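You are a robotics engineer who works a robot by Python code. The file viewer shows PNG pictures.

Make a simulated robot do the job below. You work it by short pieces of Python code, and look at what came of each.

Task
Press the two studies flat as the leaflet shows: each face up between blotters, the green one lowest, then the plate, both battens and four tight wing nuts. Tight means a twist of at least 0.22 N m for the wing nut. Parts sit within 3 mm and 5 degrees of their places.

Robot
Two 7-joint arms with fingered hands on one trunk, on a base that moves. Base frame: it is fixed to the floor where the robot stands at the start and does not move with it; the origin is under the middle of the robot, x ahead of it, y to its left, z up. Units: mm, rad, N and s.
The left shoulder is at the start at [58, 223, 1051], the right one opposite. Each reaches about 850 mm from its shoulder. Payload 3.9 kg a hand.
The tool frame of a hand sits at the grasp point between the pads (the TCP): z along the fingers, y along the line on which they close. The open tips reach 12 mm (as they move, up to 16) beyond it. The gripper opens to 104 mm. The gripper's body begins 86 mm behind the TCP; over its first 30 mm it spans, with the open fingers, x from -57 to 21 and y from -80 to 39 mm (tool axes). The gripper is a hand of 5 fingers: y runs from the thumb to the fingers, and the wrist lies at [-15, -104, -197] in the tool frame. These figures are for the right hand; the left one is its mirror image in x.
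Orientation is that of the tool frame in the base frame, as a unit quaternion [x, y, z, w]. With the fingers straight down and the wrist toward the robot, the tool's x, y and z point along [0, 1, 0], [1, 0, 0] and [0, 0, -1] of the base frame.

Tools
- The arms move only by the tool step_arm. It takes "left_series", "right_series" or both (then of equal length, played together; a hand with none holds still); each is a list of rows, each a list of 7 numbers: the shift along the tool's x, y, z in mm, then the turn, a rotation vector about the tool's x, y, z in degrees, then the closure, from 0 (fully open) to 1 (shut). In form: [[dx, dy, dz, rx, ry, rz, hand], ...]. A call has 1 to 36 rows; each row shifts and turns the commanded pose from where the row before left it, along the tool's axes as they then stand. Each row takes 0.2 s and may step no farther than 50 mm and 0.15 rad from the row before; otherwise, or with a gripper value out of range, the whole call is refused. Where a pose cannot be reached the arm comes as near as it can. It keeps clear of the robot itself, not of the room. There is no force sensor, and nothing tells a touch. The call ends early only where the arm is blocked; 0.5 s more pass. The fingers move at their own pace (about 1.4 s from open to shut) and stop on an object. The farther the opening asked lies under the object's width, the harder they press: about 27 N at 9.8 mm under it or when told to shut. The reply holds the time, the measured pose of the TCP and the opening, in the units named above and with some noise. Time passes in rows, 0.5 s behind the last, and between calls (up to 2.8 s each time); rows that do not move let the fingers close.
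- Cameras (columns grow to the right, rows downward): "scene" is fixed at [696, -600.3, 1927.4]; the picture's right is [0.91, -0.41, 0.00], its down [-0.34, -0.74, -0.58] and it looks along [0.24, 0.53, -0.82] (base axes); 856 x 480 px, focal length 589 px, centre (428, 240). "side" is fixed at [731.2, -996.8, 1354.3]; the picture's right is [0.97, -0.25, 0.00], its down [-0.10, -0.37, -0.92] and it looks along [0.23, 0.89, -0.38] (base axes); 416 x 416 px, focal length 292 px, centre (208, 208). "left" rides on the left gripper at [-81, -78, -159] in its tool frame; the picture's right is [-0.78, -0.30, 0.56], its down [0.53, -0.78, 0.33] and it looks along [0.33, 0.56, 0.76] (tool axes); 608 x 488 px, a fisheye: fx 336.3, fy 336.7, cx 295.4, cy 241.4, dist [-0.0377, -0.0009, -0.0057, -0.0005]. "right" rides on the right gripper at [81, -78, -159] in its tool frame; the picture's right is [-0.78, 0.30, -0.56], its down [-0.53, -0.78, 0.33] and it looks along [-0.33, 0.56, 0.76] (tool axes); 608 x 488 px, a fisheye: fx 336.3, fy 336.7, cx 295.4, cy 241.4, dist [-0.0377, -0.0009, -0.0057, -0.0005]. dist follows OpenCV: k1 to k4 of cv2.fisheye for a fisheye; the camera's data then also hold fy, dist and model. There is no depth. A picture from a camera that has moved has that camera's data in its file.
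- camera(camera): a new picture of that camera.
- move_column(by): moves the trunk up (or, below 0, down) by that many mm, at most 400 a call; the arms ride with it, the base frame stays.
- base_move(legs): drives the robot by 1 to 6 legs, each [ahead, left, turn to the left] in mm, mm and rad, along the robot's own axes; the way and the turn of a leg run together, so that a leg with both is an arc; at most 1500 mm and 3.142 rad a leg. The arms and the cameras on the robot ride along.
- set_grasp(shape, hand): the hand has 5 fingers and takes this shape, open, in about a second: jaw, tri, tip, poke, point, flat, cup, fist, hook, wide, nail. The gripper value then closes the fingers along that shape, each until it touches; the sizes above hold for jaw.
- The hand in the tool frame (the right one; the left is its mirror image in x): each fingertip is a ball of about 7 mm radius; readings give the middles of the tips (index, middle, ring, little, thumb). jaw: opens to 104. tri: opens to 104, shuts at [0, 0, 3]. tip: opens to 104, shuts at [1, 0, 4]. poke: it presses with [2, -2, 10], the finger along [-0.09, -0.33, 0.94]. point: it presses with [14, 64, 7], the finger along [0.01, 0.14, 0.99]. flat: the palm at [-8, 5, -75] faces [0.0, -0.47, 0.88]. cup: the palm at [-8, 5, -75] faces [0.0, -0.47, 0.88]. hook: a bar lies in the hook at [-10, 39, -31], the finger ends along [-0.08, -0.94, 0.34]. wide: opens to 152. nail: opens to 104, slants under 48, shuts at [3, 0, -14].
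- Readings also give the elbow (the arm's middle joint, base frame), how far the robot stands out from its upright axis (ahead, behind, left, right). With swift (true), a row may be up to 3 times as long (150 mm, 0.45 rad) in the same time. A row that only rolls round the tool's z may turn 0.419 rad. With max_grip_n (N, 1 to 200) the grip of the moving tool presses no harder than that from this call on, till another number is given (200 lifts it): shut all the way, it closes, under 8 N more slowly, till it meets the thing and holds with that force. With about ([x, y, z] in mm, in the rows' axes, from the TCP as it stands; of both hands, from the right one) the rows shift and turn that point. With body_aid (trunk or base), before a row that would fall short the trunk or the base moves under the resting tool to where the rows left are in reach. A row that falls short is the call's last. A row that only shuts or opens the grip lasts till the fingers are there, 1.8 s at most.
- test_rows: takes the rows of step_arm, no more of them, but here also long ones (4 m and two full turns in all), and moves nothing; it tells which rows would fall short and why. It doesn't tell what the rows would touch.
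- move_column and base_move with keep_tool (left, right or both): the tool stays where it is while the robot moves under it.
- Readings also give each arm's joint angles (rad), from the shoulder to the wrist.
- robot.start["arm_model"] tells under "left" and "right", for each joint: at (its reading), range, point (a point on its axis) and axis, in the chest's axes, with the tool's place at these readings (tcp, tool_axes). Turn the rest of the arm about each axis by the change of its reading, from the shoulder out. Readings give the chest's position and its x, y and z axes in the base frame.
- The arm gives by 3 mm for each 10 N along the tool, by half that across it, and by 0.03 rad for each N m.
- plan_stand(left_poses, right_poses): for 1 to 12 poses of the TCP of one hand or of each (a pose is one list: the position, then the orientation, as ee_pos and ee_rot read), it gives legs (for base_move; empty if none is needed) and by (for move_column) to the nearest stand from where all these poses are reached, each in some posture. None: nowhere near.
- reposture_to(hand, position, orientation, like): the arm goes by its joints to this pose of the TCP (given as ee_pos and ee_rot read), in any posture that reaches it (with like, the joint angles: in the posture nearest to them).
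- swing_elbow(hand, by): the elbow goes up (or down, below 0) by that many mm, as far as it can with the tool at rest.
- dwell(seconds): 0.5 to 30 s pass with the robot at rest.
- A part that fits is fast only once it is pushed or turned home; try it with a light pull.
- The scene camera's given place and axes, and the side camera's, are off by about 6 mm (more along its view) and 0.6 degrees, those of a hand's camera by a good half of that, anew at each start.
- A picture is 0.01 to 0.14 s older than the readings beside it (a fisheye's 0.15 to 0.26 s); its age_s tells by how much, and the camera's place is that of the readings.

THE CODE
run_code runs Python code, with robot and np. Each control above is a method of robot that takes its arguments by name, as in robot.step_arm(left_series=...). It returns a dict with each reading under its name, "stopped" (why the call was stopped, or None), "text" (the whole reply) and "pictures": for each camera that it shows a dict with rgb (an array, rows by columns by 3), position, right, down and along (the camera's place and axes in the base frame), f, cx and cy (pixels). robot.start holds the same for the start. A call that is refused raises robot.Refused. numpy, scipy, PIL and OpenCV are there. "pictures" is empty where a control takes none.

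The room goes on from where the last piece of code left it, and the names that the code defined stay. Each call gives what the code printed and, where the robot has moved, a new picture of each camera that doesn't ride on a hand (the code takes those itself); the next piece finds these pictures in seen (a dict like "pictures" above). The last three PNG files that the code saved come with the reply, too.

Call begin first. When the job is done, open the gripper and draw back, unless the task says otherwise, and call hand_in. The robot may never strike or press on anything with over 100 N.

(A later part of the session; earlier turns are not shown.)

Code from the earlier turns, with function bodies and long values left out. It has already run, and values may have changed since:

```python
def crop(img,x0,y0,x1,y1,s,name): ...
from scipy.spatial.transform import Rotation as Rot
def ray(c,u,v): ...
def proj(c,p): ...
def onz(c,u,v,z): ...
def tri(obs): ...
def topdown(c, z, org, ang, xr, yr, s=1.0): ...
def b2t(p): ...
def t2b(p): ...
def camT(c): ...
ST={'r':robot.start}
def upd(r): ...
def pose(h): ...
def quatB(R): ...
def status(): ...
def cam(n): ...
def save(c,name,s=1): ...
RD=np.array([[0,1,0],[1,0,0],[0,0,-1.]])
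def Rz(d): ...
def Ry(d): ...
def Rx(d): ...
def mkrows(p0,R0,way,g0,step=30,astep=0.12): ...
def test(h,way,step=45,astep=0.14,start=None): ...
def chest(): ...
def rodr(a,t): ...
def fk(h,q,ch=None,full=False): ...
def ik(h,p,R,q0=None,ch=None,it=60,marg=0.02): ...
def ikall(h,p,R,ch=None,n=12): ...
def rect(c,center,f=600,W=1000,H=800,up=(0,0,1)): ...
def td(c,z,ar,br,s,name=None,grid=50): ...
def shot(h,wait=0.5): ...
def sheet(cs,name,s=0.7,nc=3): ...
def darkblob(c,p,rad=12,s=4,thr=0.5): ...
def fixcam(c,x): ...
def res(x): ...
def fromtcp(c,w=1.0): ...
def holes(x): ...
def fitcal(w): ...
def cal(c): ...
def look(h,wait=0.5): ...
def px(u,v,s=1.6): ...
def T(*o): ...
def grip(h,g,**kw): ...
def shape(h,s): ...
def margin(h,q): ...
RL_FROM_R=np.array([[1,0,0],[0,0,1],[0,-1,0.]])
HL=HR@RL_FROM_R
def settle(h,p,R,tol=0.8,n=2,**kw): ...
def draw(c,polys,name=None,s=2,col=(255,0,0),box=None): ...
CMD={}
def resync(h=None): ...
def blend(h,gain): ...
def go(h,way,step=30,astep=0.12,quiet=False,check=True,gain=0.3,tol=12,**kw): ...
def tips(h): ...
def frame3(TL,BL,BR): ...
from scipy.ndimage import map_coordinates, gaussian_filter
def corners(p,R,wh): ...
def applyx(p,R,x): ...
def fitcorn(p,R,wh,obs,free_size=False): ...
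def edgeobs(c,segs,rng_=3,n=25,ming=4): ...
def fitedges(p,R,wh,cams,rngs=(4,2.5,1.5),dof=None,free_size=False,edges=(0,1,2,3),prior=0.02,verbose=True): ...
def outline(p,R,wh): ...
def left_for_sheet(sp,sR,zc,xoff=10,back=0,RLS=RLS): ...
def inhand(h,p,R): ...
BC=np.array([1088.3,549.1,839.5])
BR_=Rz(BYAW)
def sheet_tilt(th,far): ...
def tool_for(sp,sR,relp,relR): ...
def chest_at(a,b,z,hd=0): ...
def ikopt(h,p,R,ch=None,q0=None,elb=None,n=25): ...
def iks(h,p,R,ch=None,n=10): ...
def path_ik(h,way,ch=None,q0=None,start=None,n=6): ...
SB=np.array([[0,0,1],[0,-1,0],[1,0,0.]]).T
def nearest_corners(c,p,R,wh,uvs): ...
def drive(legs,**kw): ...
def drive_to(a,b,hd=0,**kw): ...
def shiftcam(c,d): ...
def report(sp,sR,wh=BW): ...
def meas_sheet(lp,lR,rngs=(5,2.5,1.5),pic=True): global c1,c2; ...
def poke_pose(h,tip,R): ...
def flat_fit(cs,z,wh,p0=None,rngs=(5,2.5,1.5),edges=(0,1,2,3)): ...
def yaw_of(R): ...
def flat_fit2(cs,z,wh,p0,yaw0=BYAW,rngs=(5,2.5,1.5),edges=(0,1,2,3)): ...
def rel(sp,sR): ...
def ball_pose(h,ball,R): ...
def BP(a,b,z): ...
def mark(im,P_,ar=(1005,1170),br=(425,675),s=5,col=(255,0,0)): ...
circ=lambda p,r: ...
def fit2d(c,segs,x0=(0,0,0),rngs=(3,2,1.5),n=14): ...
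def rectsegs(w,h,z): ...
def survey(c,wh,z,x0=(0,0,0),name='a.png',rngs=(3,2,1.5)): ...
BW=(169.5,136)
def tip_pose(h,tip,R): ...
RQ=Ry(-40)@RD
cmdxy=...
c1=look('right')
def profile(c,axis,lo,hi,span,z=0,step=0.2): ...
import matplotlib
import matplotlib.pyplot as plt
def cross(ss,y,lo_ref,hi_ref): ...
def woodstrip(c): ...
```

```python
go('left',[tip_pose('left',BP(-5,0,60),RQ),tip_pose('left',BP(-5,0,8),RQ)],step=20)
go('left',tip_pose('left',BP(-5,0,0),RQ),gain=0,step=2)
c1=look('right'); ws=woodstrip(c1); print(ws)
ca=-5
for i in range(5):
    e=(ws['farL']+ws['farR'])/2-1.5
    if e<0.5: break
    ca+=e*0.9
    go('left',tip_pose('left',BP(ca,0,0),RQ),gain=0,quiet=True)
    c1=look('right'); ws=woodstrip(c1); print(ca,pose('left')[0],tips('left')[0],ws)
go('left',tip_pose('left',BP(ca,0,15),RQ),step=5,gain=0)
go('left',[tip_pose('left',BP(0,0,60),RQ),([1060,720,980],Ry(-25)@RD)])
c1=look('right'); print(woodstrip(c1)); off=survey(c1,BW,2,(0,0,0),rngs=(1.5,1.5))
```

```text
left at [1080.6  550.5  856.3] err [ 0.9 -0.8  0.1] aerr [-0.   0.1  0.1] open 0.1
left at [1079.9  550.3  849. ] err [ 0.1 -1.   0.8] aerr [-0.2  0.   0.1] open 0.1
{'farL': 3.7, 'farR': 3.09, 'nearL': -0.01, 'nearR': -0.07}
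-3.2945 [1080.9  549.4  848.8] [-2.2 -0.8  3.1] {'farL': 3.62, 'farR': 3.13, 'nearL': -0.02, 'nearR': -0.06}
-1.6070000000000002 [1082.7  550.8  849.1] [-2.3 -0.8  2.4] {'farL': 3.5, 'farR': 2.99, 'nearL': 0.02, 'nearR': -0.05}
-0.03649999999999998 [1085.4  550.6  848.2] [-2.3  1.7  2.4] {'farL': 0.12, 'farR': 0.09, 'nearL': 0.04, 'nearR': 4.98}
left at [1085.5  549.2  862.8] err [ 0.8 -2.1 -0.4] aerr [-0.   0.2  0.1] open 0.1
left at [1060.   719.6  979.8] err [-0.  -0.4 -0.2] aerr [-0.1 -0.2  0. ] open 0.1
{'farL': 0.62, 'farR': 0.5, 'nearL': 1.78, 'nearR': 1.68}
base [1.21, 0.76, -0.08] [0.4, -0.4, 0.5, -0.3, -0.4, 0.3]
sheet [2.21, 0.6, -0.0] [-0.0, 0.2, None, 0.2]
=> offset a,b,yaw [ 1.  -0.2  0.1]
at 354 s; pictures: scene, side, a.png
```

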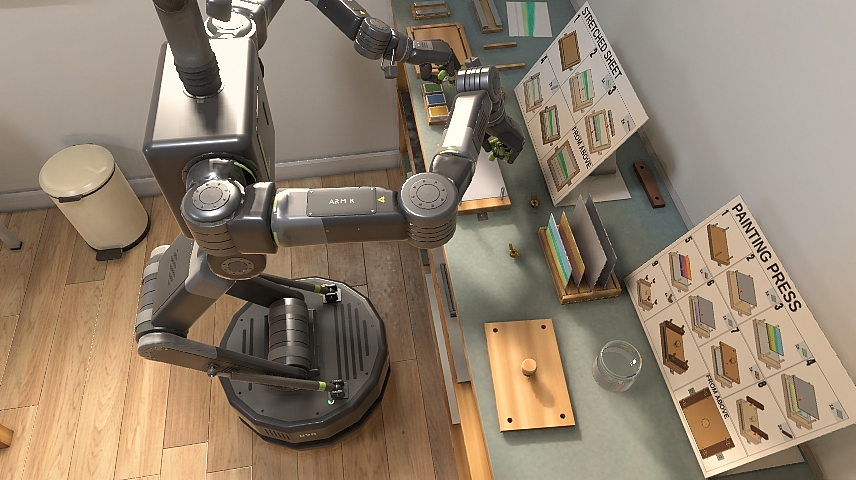

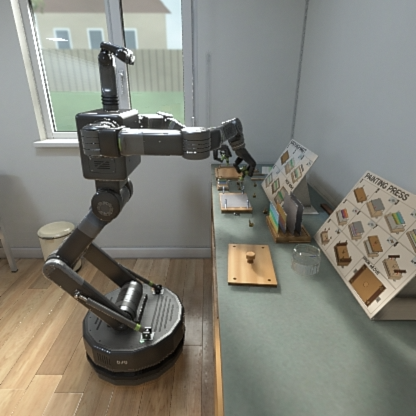

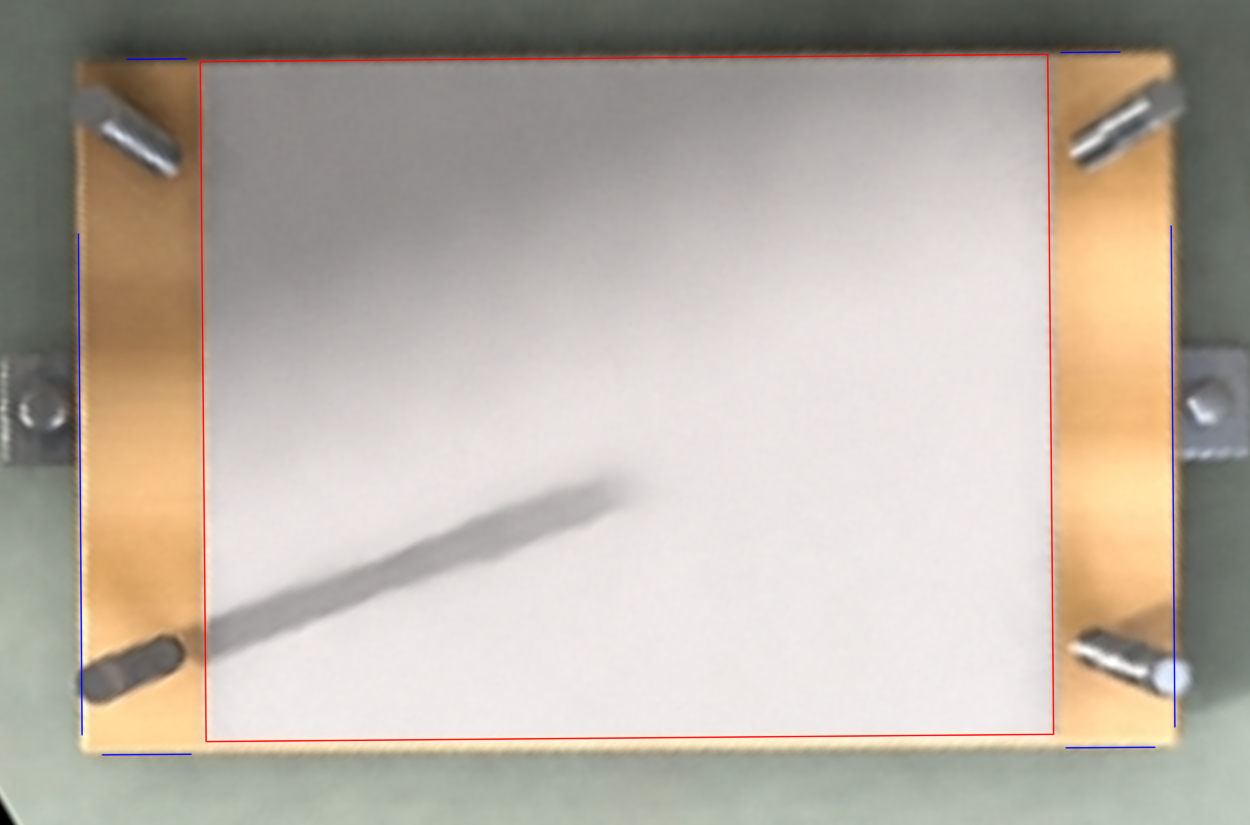

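```python
go('right',([1120,330,1010],RD))
shape('right','jaw'); grip('right',0.88,max_grip_n=10)
shape('left','wide'); grip('left',0.2)
SP=np.array([1110,385,1030.])
go('left',(SP+HL@[50,0,-130],HL))
go('right',[([1200,226,990],RD),([1212,226,945],Ry(-4)@RD)],step=20)
c=look('right')
draw(c,[[[1215,337.6,922.5],[1215.4,191.5,923]],[[1242,337.4,922],[1243.2,191.4,922]],[[1273.5,348,961.5],[1275,181.3,961.5]]],'a.png',s=2.5,box=(0,150,450,488))
print(tips('right').tolist())
```

```text
right at [1121.3  327.6 1008.1] err [ 1.3 -2.4 -1.9] aerr [ 0.2  0.  -0. ] open 0.1
left at [1052.5  500.7 1086.7] err [0.6 1.7 1.8] aerr [ 0.1  0.3 -0.1] open 121.7
right at [1211.4  226.9  944.4] err [-0.6  0.9 -0.6] aerr [-0.1  0.2  0.1] open 13.1
[[5.9, 14.4, 3.5], [-10.7, 13.0, 2.6], [-26.7, 13.7, 0.1], [-43.1, 15.9, -12.6], [0.0, -13.9, 2.2]]
at 368 s; pictures: scene, side, a.png
```

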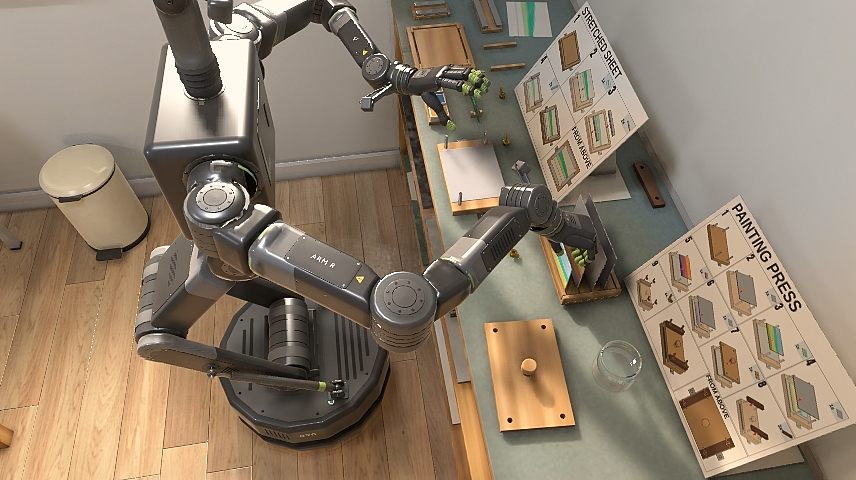

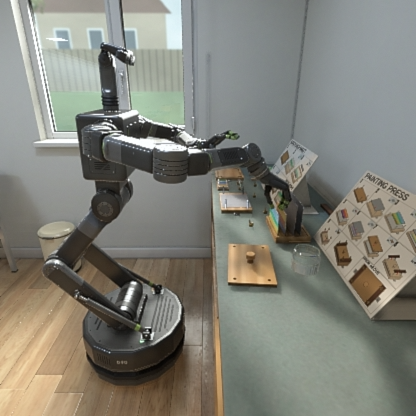

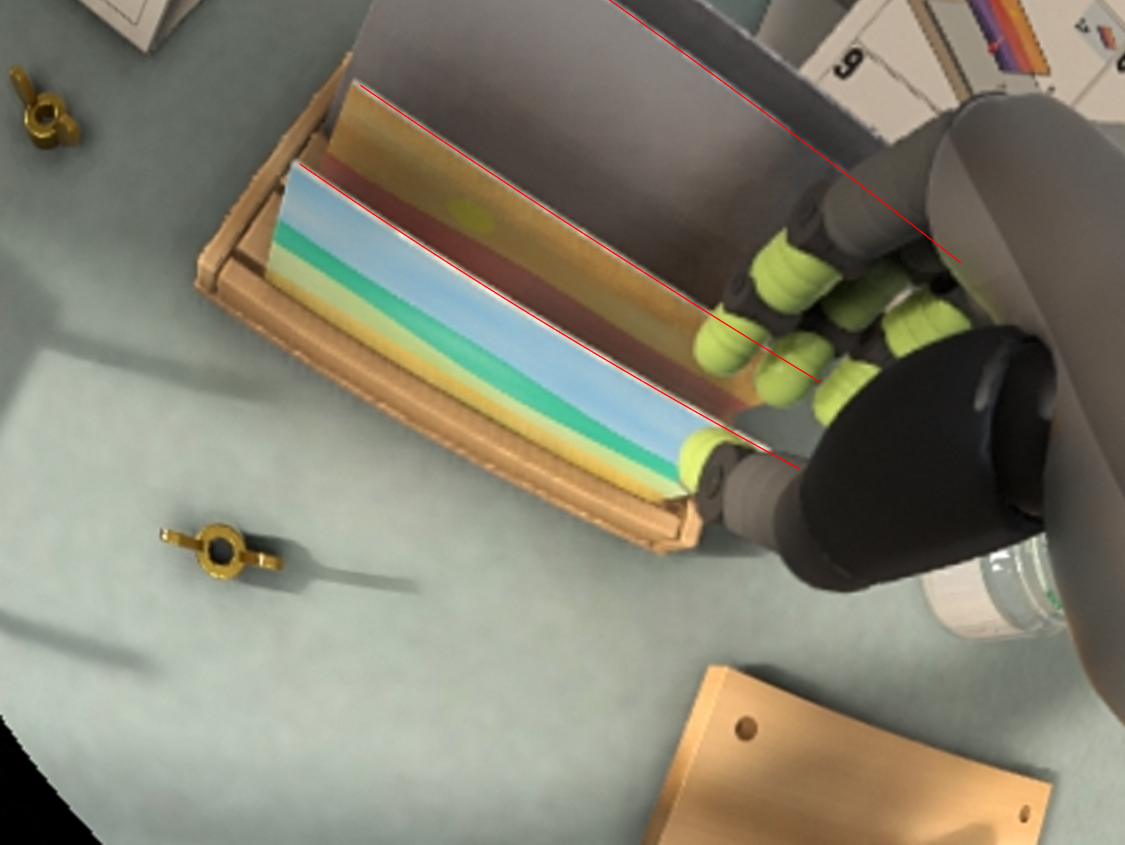

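```python
RG=Ry(-3)@RD@Rz(-3)
go('right',([1212.5,226,916.5],RG),step=5)
go('right',([1214.5,226,916.5],RG,1.0,6),gain=0,max_grip_n=10); upd(robot.dwell(seconds=0.5)); print(tips('right').tolist())
go('right',([1215,226,946],RG),step=5,gain=0)
c1=look('right'); save(c1,'b.png',1.5)
go('right',([1210,226,1040],RG),step=12)
c1=look('right'); c2=look('left',0)
save(np.hstack([c1['rgb'],c2['rgb']]),'a.png',1.6); print(tips('right').tolist())
```

```text
right at [1212.9  224.8  917.4] err [ 0.4 -1.2  0.9] aerr [-0.   0.  -0.1] open 13.0
right at [1214.9  226.4  915.8] err [ 0.4  0.4 -0.7] aerr [ 0.1 -0.   0.1] open 5.6
[[5.5, 7.0, 3.1], [-10.5, 7.6, 3.3], [-28.0, 6.6, 0.6], [-42.6, 5.9, -11.8], [1.2, -6.5, 1.0]]
right at [1212.6  226.3  946. ] err [-2.4  0.3 -0. ] aerr [ 0.1 -0.   0.1] open 5.6
right at [1208.8  226.8 1038.8] err [-1.2  0.8 -1.2] aerr [ 0.1 -0.   0.1] open 2.4
[[6.0, 6.5, 3.4], [-11.5, 5.5, 3.1], [-28.7, 4.5, 1.6], [-42.4, 2.6, -11.9], [0.0, -5.1, 2.5]]
at 376 s; pictures: scene, side, b.png, a.png
```

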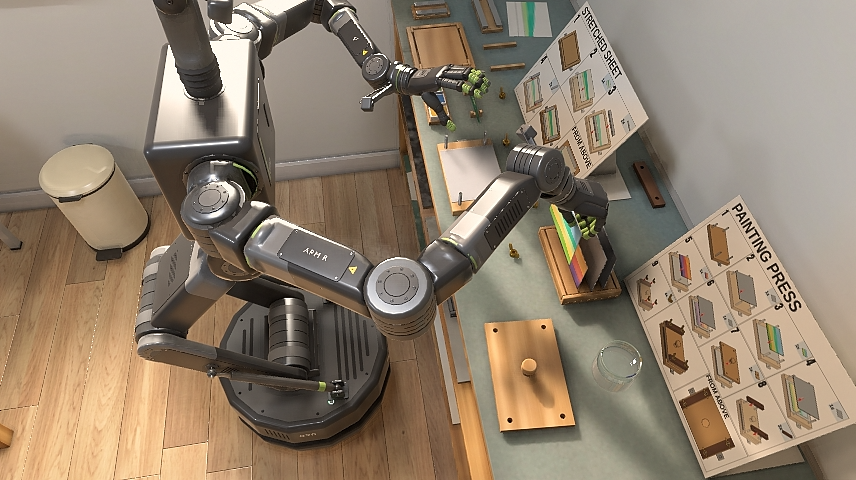

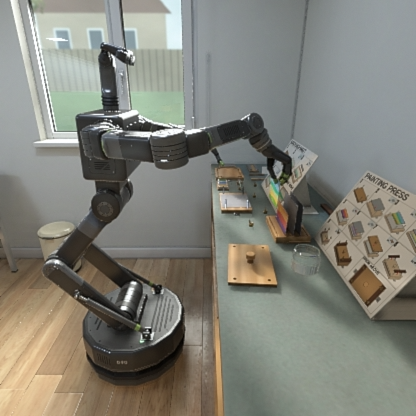

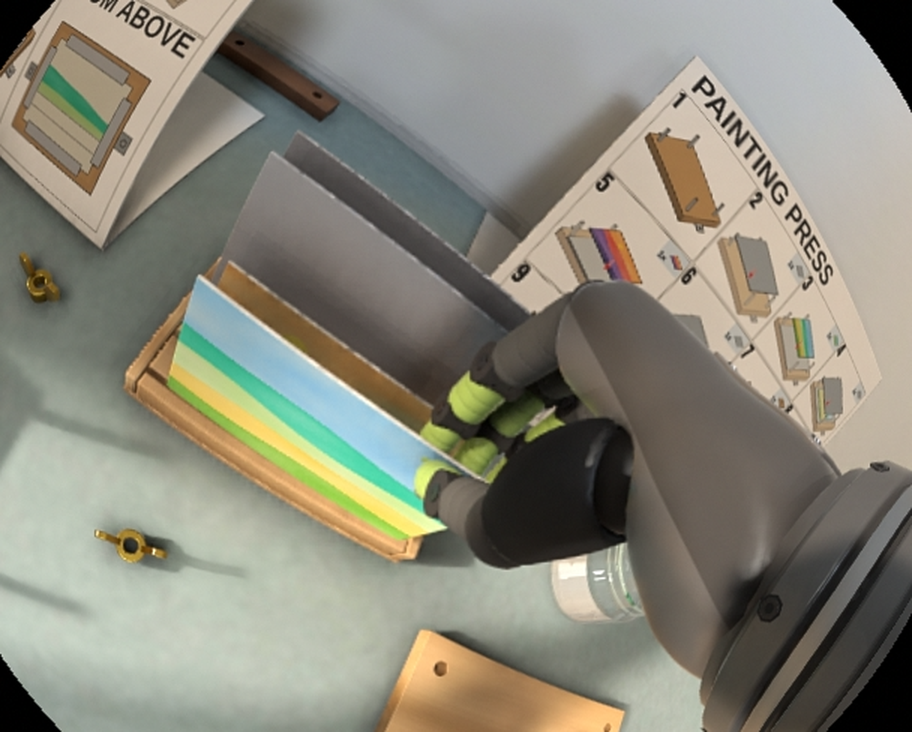

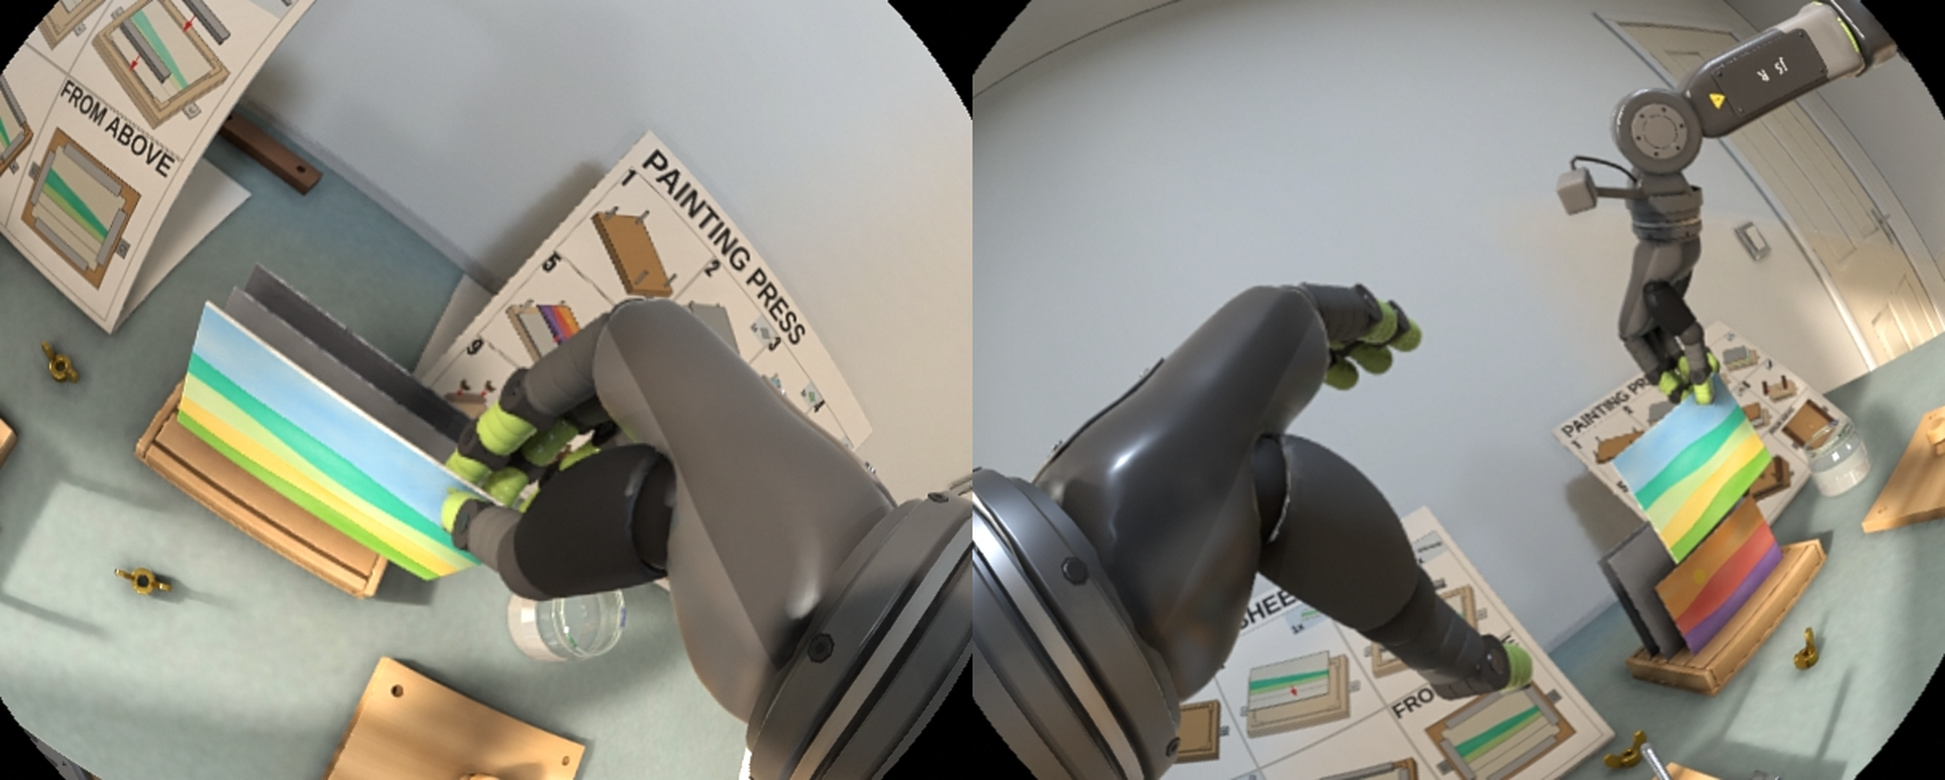

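```python
SW=(147,97)
p,R=pose('right'); sp,sR=p+R@[38,0,42],R@RL_FROM_R
sp,sR=fitcorn(sp,sR,SW,[(c1,0,206,300),(c1,3,177,418),(c1,2,429,581),(c2,0,1612-973,462),(c2,2,1772-973,454),(c2,3,1675-973,563)],True)
sp,sR,wh=fitedges(sp,sR,SW,[c1,c2],free_size=True)
relp,relR=inhand('right',sp,sR); print(relp,np.degrees(Rot.from_matrix(relR@RL_FROM_R.T).as_rotvec()))
go('right',tool_for(SP,HL,relp,relR),step=15,astep=0.06)
c1=look('right'); c2=look('left',0)
p,R=pose('right'); sp,sR=p+R@relp,R@relR
sp,sR,wh=fitedges(sp,sR,SW,[c1,c2],rngs=(6,3,1.5),free_size=True)
print(sp,np.degrees(Rot.from_matrix(HL.T@sR).as_rotvec()))
for cc in (c1,c2):
    a_,b_,_=fitedges(sp,sR,wh,[cc],rngs=(2,1.5)); print(sR.T@(a_-sp),np.degrees(Rot.from_matrix(sR.T@b_).as_rotvec()))
save(np.hstack([draw(c1,[outline(sp,sR,wh)],box=(50,120,400,420)),draw(c2,[outline(sp,sR,wh)],box=(258,120,608,420))]),'a.png')
```

```text
corner rms 0.61 size [147.4  94.6]
inliers per edge [[20, 11, 25, 25], [23, 21, 25, 9]] med 0.16 size [146.4  97.8]
[37.4 -2.3 43.7] [ 6.5 -2.5  3.8]
right at [1095.9  343.7 1069. ] err [-2.6  0.2  0.7] aerr [-0.2  0.1 -0.1] open 1.3
inliers per edge [[12, 11, 25, 25], [18, 21, 24, 25]] med 0.25 size [147.2  98.4]
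[1108.5  385.  1030. ] [ 0.5 -0.4 -0.8]
inliers per edge [[13, 11, 25, 25]] med 0.17 size [147.2  98.4]
[-0.4  0.6 -0.3] [-0.2  0.3  0.2]
inliers per edge [[16, 20, 24, 25]] med 0.09 size [147.2  98.4]
[ 0.2 -0.  -0.3] [ 0.  -0.1  0. ]
at 380 s; pictures: scene, side, a.png
```

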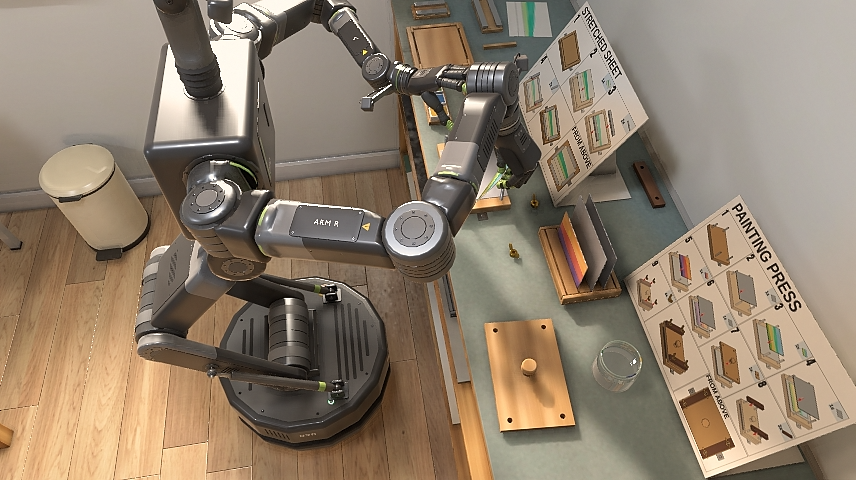

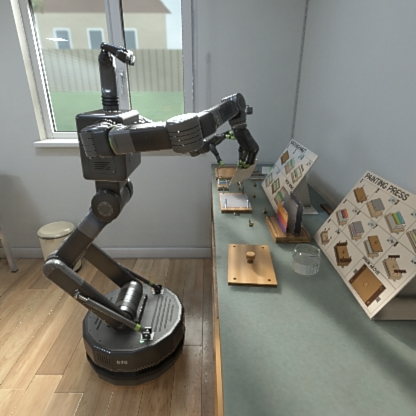

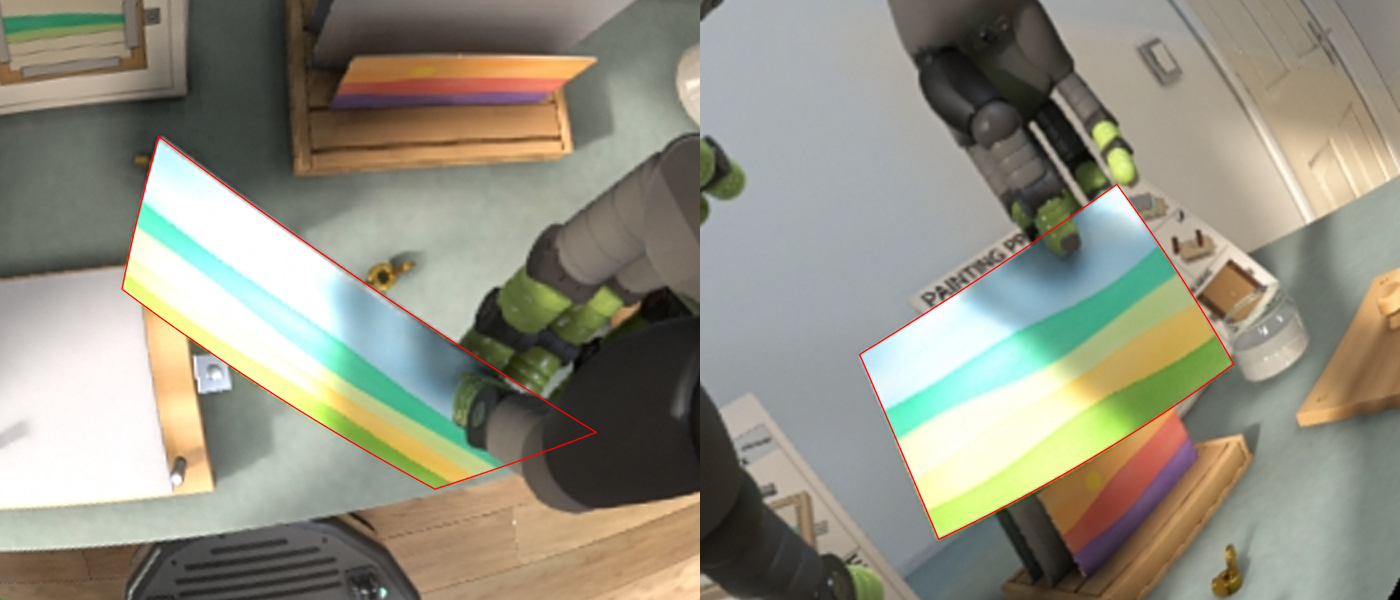

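```python
SW=(147,98)
RLJ=Ry(6.5)
def lfs(sp,sR,back=0,xoff=11): return left_for_sheet(sp,sR,1.5,xoff=xoff,back=back,RLS=RLJ)
grip('left',0.25,max_grip_n=4); print(tips('left').tolist())
go('left',[lfs(sp,sR,80,25),lfs(sp,sR,30)],step=15)
c1=look('right'); c2=look('left',0)
sp2,sR2,_=fitedges(sp,sR,SW,[c1,c2],rngs=(3,1.5)); print(sR.T@(sp2-sp),np.degrees(Rot.from_matrix(sR.T@sR2).as_rotvec())); sp,sR=sp2,sR2
go('left',lfs(sp,sR),step=8)
def chk():
    global c1,c2
    c1=look('right'); c2=look('left',0)
    a_,b_,_=fitedges(sp,sR,SW,[c1,c2],rngs=(4,2,1.5)); print(' moved',sR.T@(a_-sp),np.degrees(Rot.from_matrix(sR.T@b_).as_rotvec()))
    lp,lR=inhand('left',a_,b_); print(' open',ST['r']['left_opening'],'tips in sheet frame',np.round((tips('left')-lp)@lR,1).tolist())
    return a_,b_
chk()
for g in (0.32,0.37):
    grip('left',g); a_,b_=chk()
save(np.hstack([draw(c1,[outline(a_,b_,SW)],box=(50,150,400,450)),draw(c2,[outline(a_,b_,SW)],box=(150,150,500,450))]),'a.png')
```

```text
[[-6.1, 63.5, 0.9], [10.6, 65.3, 1.1], [26.8, 65.0, -2.3], [43.2, 61.7, -22.2], [-0.1, -64.0, -1.3]]
left at [1094.   410.6 1040.9] err [-0.8 -0.8 -2. ] aerr [-0.   0.  -0.2] open 112.3
inliers per edge [[12, 14, 12, 24], [23, 25, 15, 0]] med 0.29 size [147.  98.]
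[0.1 0.4 0.8] [-0.4 -1.3  1.9]
left at [1115.9  391.2 1030. ] err [-0.5 -2.  -0.2] aerr [0.2 0.  0.1] open 112.3
inliers per edge [[8, 13, 13, 14], [21, 24, 16, 5]] med 0.18 size [147.  98.]
 moved [-0.5  0.9 -0. ] [ 0.6  0.7 -0.1]
 open 112.3 tips in sheet frame [[2.5, 62.3, -1.5], [18.7, 64.5, 1.8], [35.2, 64.3, 0.4], [53.9, 61.0, -17.3], [8.6, -65.7, -0.4]]
inliers per edge [[8, 6, 10, 16], [18, 23, 17, 6]] med 0.2 size [147.  98.]
 moved [-0.7 -0.6  1.7] [-0.5 -0.1 -0.9]
 open 104.8 tips in sheet frame [[1.2, 59.1, 1.0], [18.5, 59.4, 4.2], [35.1, 60.8, 1.3], [52.5, 58.3, -16.5], [10.7, -58.2, -0.7]]
inliers per edge [[8, 0, 5, 6], [9, 25, 10, 3]] med 0.23 size [147.  98.]
 moved [-1.3 -2.7 -0.1] [ 0.9 -0.6 -2. ]
 open 94.8 tips in sheet frame [[1.6, 56.4, 3.3], [17.5, 59.9, 3.8], [35.1, 54.4, 1.8], [52.3, 55.4, -13.1], [10.6, -48.8, 4.8]]
at 390 s; pictures: scene, side, a.png
```

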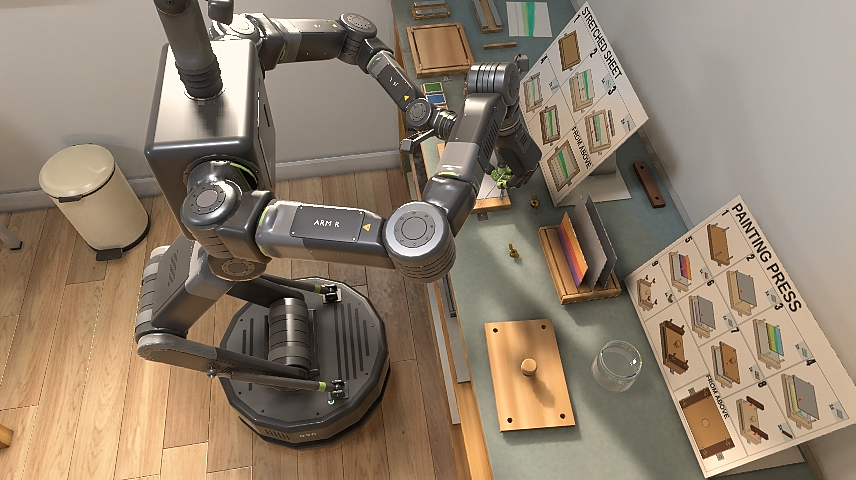

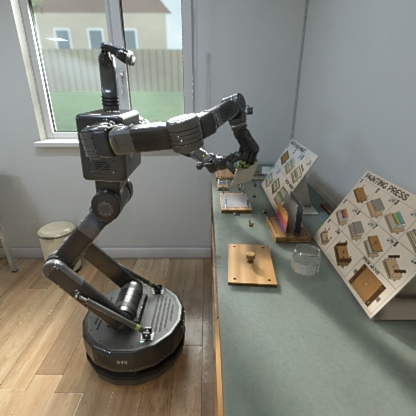

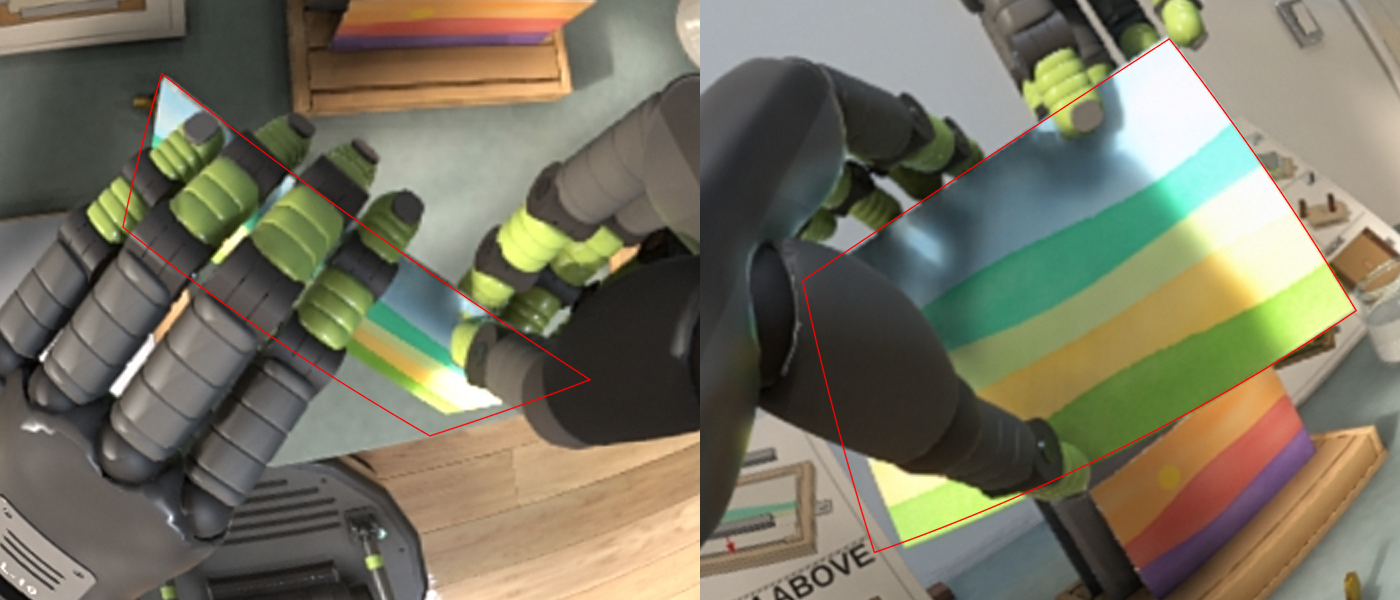

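```python
grip('left',0.2)
p,R=CMD['left']; go('left',[(p+R@[0,0,-60],R),(SP+HL@[50,0,-130],HL)],step=15)
c1=look('right'); c2=look('left',0)
save(np.hstack([c1['rgb'],c2['rgb']]),'a.png',1.6)
for phi in (70,90,110):
  for yaw in (0,20):
    SBx=Rz(yaw)@Ry(phi)@SB; sc=np.array([1080,410,1040.]); print(phi,yaw)
    RLF=np.array([[1,0,0],[0,0,-1],[0,1,0.]]).T   # x=u,y=-n',z=v
    path_ik('right',[tool_for(sc,Ry(20)@SB,relp,relR),tool_for(sc,SBx,relp,relR)])
    Rl=SBx@RLF; pl=sc+SBx@[0,-41,0]
    path_ik('left',[(pl-Rl[:,2]*70,Rl),(pl,Rl)])
```

```text
left at [1052.4  499.2 1085.8] err [0.5 0.2 0.9] aerr [-0.   0.  -0.2] open 117.6
70 0
   [1066.6  367.8 1003.2] [0.62, 0.89, -0.86, 1.96, -2.17, 0.24, -1.31] m 0.55 elb [ 722.9  -27.6 1004. ] wr [ 939.   184.5 1016.9]
   [1043.2  367.8 1026.6] [0.97, 0.91, -0.91, 1.97, -1.6, 0.96, -0.88] m 0.55 elb [ 771.3  -31.8 1062.8] wr [ 971.7  184.4 1133.1]
  fail at 0.3333333333333333 [1080.  521. 1040.] [0.9, 0.99, -1.17, 2.08, -1.54, -0.34, 2.63]
70 20
   [1066.6  367.8 1003.2] [0.62, 0.89, -0.86, 1.96, -2.17, 0.24, -1.31] m 0.55 elb [ 722.9  -27.6 1004. ] wr [ 939.   184.5 1016.9]
   [1059.8  357.7 1026.6] [1.2, 0.83, -1.11, 1.6, -1.14, 1.13, -1.49] m 0.88 elb [ 810.1  -12.7 1093.9] wr [1055.3  161.  1133.1]
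  fail at 0.6666666666666666 [1042.   514.3 1040. ] [1.46, 0.95, -1.97, 1.91, -1.85, -0.9, 2.98]
90 0
   [1066.6  367.8 1003.2] [0.62, 0.89, -0.86, 1.96, -2.17, 0.24, -1.31] m 0.55 elb [ 722.9  -27.6 1004. ] wr [ 939.   184.5 1016.9]
   [1040.8  367.8 1040. ] [1.18, 0.87, -1.04, 1.82, -1.31, 1.15, -0.76] m 0.7 elb [ 799.8  -22.2 1094.4] wr [1010.1  184.5 1164.6]
  fail at 0.3333333333333333 [1080.  521. 1040.] [0.81, 0.96, -1.06, 2.09, -1.39, -0.27, 2.51]
90 20
   [1066.6  367.8 1003.2] [0.62, 0.89, -0.86, 1.96, -2.17, 0.24, -1.31] m 0.55 elb [ 722.9  -27.6 1004. ] wr [ 939.   184.5 1016.9]
   [1057.6  356.9 1040. ] [1.4, 0.75, -1.28, 1.44, -0.99, 1.37, -1.29] m 0.64 elb [ 840.2    7.7 1131.8] wr [1091.4  174.1 1164.5]
  fail at 0.6666666666666666 [1042.   514.3 1040. ] [1.66, 0.88, -2.25, 1.96, -1.6, -1.04, 2.98]
110 0
   [1066.6  367.8 1003.2] [0.62, 0.89, -0.86, 1.96, -2.17, 0.24, -1.31] m 0.55 elb [ 722.9  -27.6 1004. ] wr [ 939.   184.5 1016.9]
   [1043.2  367.8 1053.4] [1.35, 0.8, -1.19, 1.61, -1.02, 1.33, -0.67] m 0.68 elb [ 827.1   -5.3 1125.3] wr [1056.9  184.3 1180.9]
  fail at 0.3333333333333333 [1080.  521. 1040.] [0.79, 0.96, -1.03, 2.11, -1.18, -0.26, 2.35]
110 20
   [1066.6  367.8 1003.2] [0.62, 0.89, -0.86, 1.96, -2.17, 0.24, -1.31] m 0.55 elb [ 722.9  -27.6 1004. ] wr [ 939.   184.5 1016.9]
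   [1059.8  357.7 1053.4] [1.58, 0.62, -1.51, 1.19, -0.77, 1.59, -1.16] m 0.42 elb [ 870.4   43.4 1172.2] wr [1135.4  190.2 1181. ]
  fail at 0.5 [1042.   514.3 1040. ] [0.63, 0.91, -0.91, 2.09, -1.54, -0.27, 2.68]
at 394 s; pictures: scene, side, a.png
```

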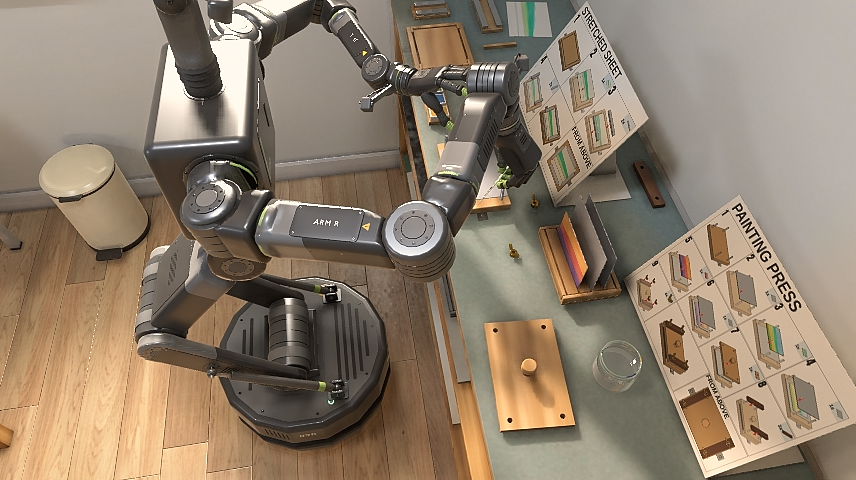

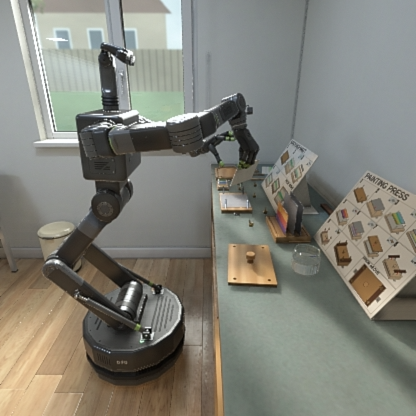

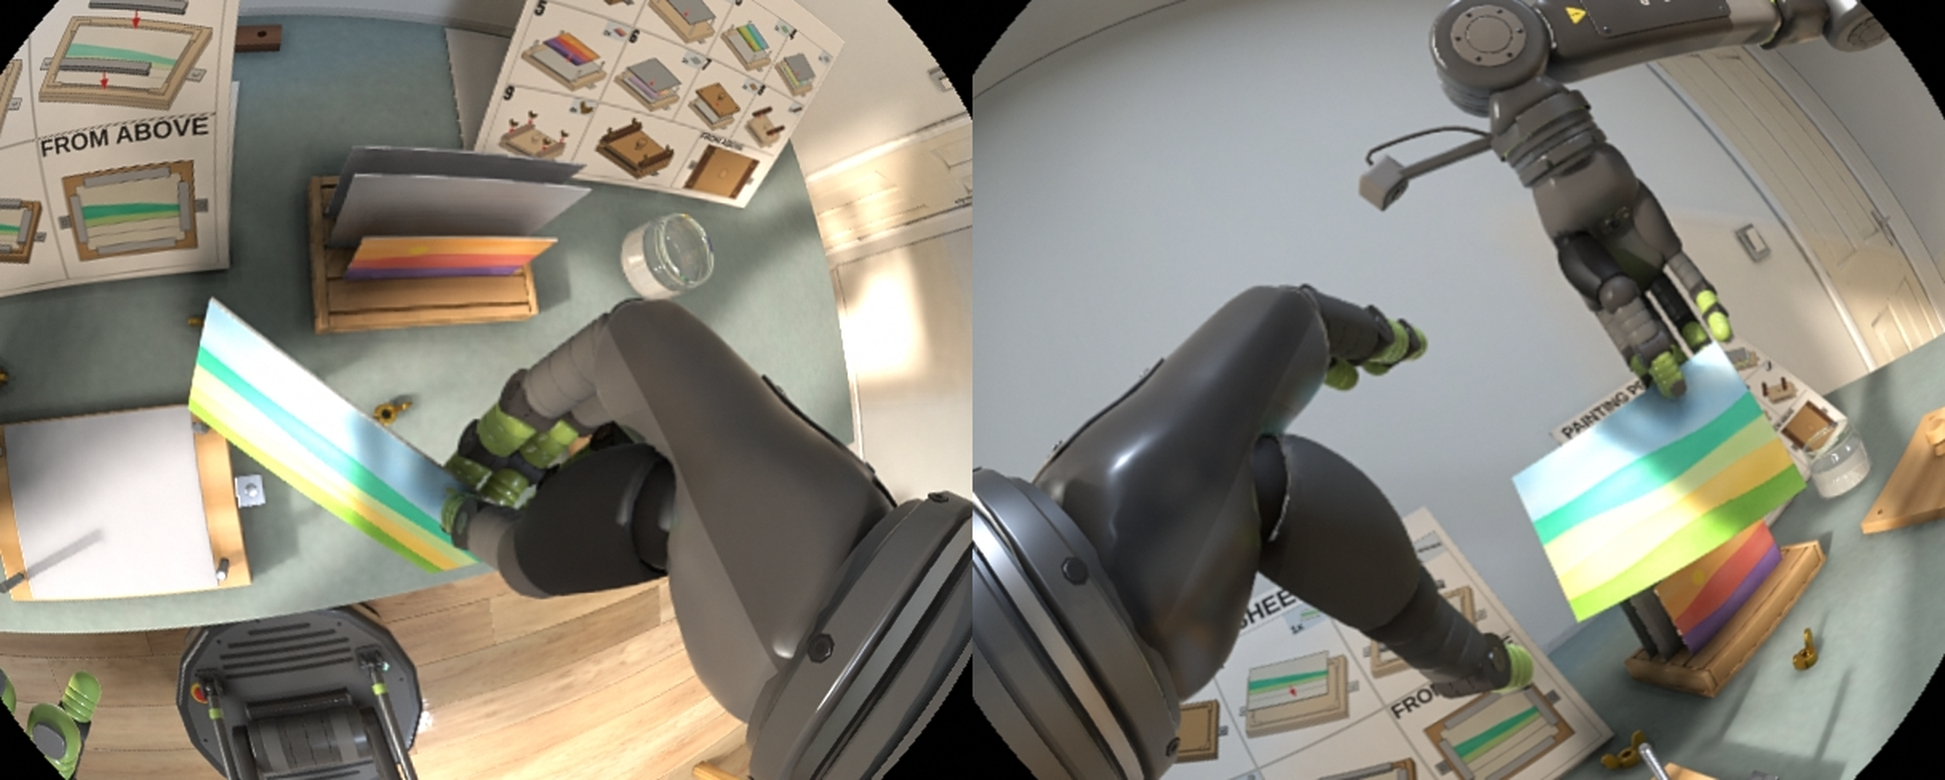

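```python
p,R=pose('right'); sp,sR=p+R@relp,R@relR
sp,sR=fitcorn(sp,sR,SW,[(c1,0,210,296),(c1,3,188,406),(c1,2,434,572),(c2,0,1510-973,477),(c2,1,1719-973,341),(c2,2,1806-973,481),(c2,3,1581-973,621)])
sp,sR,_=fitedges(sp,sR,SW,[c1,c2],rngs=(3,1.5))
relp,relR=inhand('right',sp,sR); print(relp,np.degrees(Rot.from_matrix(relR@RL_FROM_R.T).as_rotvec()))
for phi,yaw in [(90,20),(90,35),(110,25),(120,25)]:
    SBx=Rz(yaw)@Ry(phi)@SB; sc=np.array([1100,400,1050.]); print(phi,yaw)
    wr=[tool_for(sc,Ry(20)@SB,relp,relR),tool_for(sc,SBx,relp,relR)]
    path_ik('right',wr); test('right',wr,start=CMD['right'])
    Rl=SBx@RLF; pl=sc+SBx@[0,-41,0]
    wl=[(np.array([1100,560,1060.]),Rz(-10)@Ry(-85)@RD),(pl-Rl[:,2]*70,Rl),(pl,Rl)]
    path_ik('left',wl); test('left',wl,start=CMD['left'])
```

```text
corner rms 1.06 size [147.  98.]
inliers per edge [[9, 12, 17, 25], [17, 23, 24, 25]] med 0.2 size [147.  98.]
[36.5  1.3 45.9] [ 2.7 -3.1  5.5]
90 20
   [1086.8  356.2 1013.3] [1.21, 1.0, -1.58, 1.84, -1.86, -0.15, -1.36] m 0.67 elb [ 771.6  -46.8 1103.8] wr [ 970.   165.5 1017.5]
  fail at 0.6666666666666666 [1078.3  345.5 1049.8] [2.11, 0.73, -2.55, 1.72, -2.7, -0.44, 0.33]
every row is in reach
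right fingertips at the last pose, as now bent (base frame): [[1138.0, 56.0, 1045.0], [1121.0, 55.0, 1043.0], [1105.0, 52.0, 1043.0], [1090.0, 39.0, 1044.0], [1132.0, 54.0, 1056.0]]
   [1100.  560. 1060.] [0.49, 0.67, -0.91, 2.01, -1.42, -0.86, 1.89] m 0.51 elb [722.4 854.2 943.9] wr [900.1 610.4 973.1]
  fail at 0.8333333333333333 [1062.   504.3 1050. ] [1.32, 0.86, -1.94, 1.78, -1.75, -1.14, 2.98]
every row is in reach
left fingertips at the last pose, as now bent (base frame): [[1156.0, 140.0, 1113.0], [1173.0, 142.0, 1117.0], [1188.0, 148.0, 1117.0], [1203.0, 169.0, 1114.0], [1162.0, 143.0, 981.0]]
90 35
   [1086.8  356.2 1013.3] [1.21, 1.0, -1.58, 1.84, -1.86, -0.15, -1.36] m 0.67 elb [ 771.6  -46.8 1103.8] wr [ 970.   165.5 1017.5]
  fail at 0.6666666666666666 [1093.2  341.7 1049.8] [2.09, 0.67, -2.55, 1.58, -2.82, -0.62, 0.4]
every row is in reach
right fingertips at the last pose, as now bent (base frame): [[1150.0, 50.0, 1045.0], [1134.0, 45.0, 1043.0], [1119.0, 38.0, 1043.0], [1109.0, 21.0, 1044.0], [1145.0, 47.0, 1056.0]]
   [1100.  560. 1060.] [0.49, 0.67, -0.91, 2.01, -1.42, -0.86, 1.89] m 0.51 elb [722.4 854.2 943.9] wr [900.1 610.4 973.1]
   [1036.3  490.9 1050. ] [1.18, 0.85, -1.79, 1.84, -1.88, -1.08, 2.98] m 0.03 elb [ 800.7  897.9 1078.3] wr [935.3 661.  945.6]
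   [1076.5  433.6 1050. ] [1.19, 0.65, -1.76, 1.68, -1.81, -1.04, 2.96] m 0.05 elb [ 841.   847.3 1065.4] wr [975.6 603.7 945.5]
every row is in reach
left fingertips at the last pose, as now bent (base frame): [[1146.0, 136.0, 1113.0], [1162.0, 143.0, 1117.0], [1175.0, 152.0, 1117.0], [1183.0, 176.0, 1114.0], [1151.0, 141.0, 981.0]]
110 25
   [1086.8  356.2 1013.3] [1.21, 1.0, -1.58, 1.84, -1.86, -0.15, -1.36] m 0.67 elb [ 771.6  -46.8 1103.8] wr [ 970.   165.5 1017.5]
  fail at 0.5 [1085.2  344.8 1063.2] [2.11, 0.74, -2.55, 1.76, -2.51, -0.36, 0.09]
every row is in reach
right fingertips at the last pose, as now bent (base frame): [[1142.0, 54.0, 1056.0], [1126.0, 51.0, 1060.0], [1111.0, 47.0, 1066.0], [1098.0, 33.0, 1072.0], [1140.0, 52.0, 1069.0]]
   [1100.  560. 1060.] [0.49, 0.67, -0.91, 2.01, -1.42, -0.86, 1.89] m 0.51 elb [722.4 854.2 943.9] wr [900.1 610.4 973.1]
  fail at 0.8333333333333333 [1053.1  500.6 1050. ] [0.8, 0.89, -1.29, 1.92, -1.72, -0.81, 2.91]
every row is in reach
left fingertips at the last pose, as now bent (base frame): [[1174.0, 143.0, 1111.0], [1191.0, 147.0, 1109.0], [1205.0, 153.0, 1104.0], [1216.0, 175.0, 1096.0], [1135.0, 139.0, 985.0]]
120 25
   [1086.8  356.2 1013.3] [1.21, 1.0, -1.58, 1.84, -1.86, -0.15, -1.36] m 0.67 elb [ 771.6  -46.8 1103.8] wr [ 970.   165.5 1017.5]
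  fail at 0.5 [1087.8  346.  1069.3] [2.13, 0.73, -2.55, 1.75, -2.66, -0.36, 0.29]
every row is in reach
right fingertips at the last pose, as now bent (base frame): [[1143.0, 54.0, 1061.0], [1128.0, 52.0, 1069.0], [1115.0, 48.0, 1077.0], [1103.0, 34.0, 1085.0], [1144.0, 53.0, 1075.0]]
   [1100.  560. 1060.] [0.49, 0.67, -0.91, 2.01, -1.42, -0.86, 1.89] m 0.51 elb [722.4 854.2 943.9] wr [900.1 610.4 973.1]
  fail at 0.8333333333333333 [1053.1  500.6 1050. ] [0.64, 0.85, -1.09, 1.97, -1.65, -0.69, 2.88]
every row is in reach
left fingertips at the last pose, as now bent (base frame): [[1185.0, 144.0, 1108.0], [1201.0, 148.0, 1103.0], [1214.0, 155.0, 1095.0], [1223.0, 176.0, 1084.0], [1125.0, 137.0, 990.0]]
at 394 s; pictures: scene, side
```

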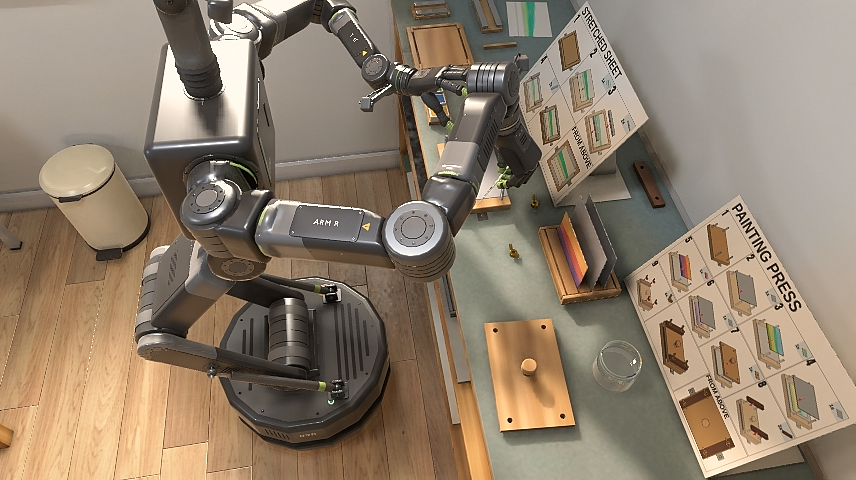

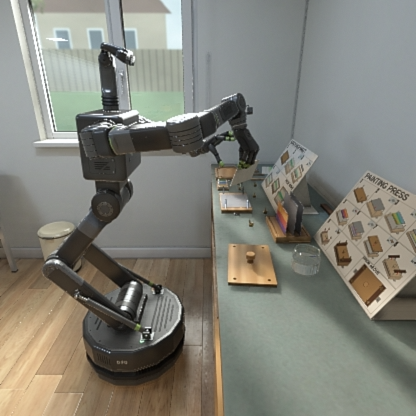

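```python
SBx=Rz(35)@Ry(105)@SB; SC2=np.array([1100,400,1070.])
shape('left','jaw'); grip('left',0.7)
Rl=SBx@RLF; pl=SC2+SBx@[0,-41,0]
go('left',[(np.array([1080,600,1070.]),Rz(-10)@Ry(-85)@RD),(pl-Rl[:,2]*110,Rl)])
go('right',[tool_for(SC2,Ry(20)@SB,relp,relR),tool_for(SC2,SBx,relp,relR)],step=15,astep=0.07)
go('left',(pl-Rl[:,2]*60,Rl))
c1=look('right'); c2=look('left',0)
p,R=pose('right'); sp,sR=p+R@relp,R@relR
sp2,sR2,_=fitedges(sp,sR,SW,[c1,shiftcam(c2,sR[:,2]*1.5)],rngs=(8,4,2,1.5)); print(sR.T@(sp2-sp),np.degrees(Rot.from_matrix(sR.T@sR2).as_rotvec()))
save(np.hstack([draw(c1,[outline(sp2,sR2,SW)],s=1.4),draw(c2,[outline(sp2,sR2,SW)],s=1.4)]),'a.png')
status()
```

```text
left at [1013.   524.  1068.2] err [-0.4  0.3 -1.8] aerr [ 0.2  0.2 -0.1] open 32.5
right at [1095.6  341.4 1080.2] err [ 1.4 -1.   0.3] aerr [ 0.2  0.2 -0.3] open 1.3
left at [1040.4  482.1 1070.1] err [-1.6 -0.6  0.1] aerr [ 0.   0.1 -0.1] open 32.5
inliers per edge [[20, 13, 24, 25], [19, 13, 10, 3]] med 0.22 size [147.  98.]
[ 0.1 -1.4  0. ] [ 1.2 -1.2 -0.1]
t 414.6 robotT [570.2 440.1] hd -0.007 chest [ 555.7  439.1 1180.2] pitch 2.1 travel [-295.0, 97.0]
left [1040.9  481.9 1069.8] y [0.215, 0.146, 0.966] z [0.572, -0.821, -0.003] open 32.5 jaw q [0.18, 0.34, -0.36, 1.95, -0.34, 0.35, 1.19] elb [660.2 766.5 871.7]
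right [1095.7  341.2 1080.2] y [-0.113, -0.132, -0.985] z [-0.53, 0.846, -0.053] open 1.0 jaw q [1.53, 0.38, -1.25, 0.7, -0.96, 1.96, -1.51] elb [ 903.5  112.9 1161.9]
at 415 s; pictures: scene, side, a.png
```

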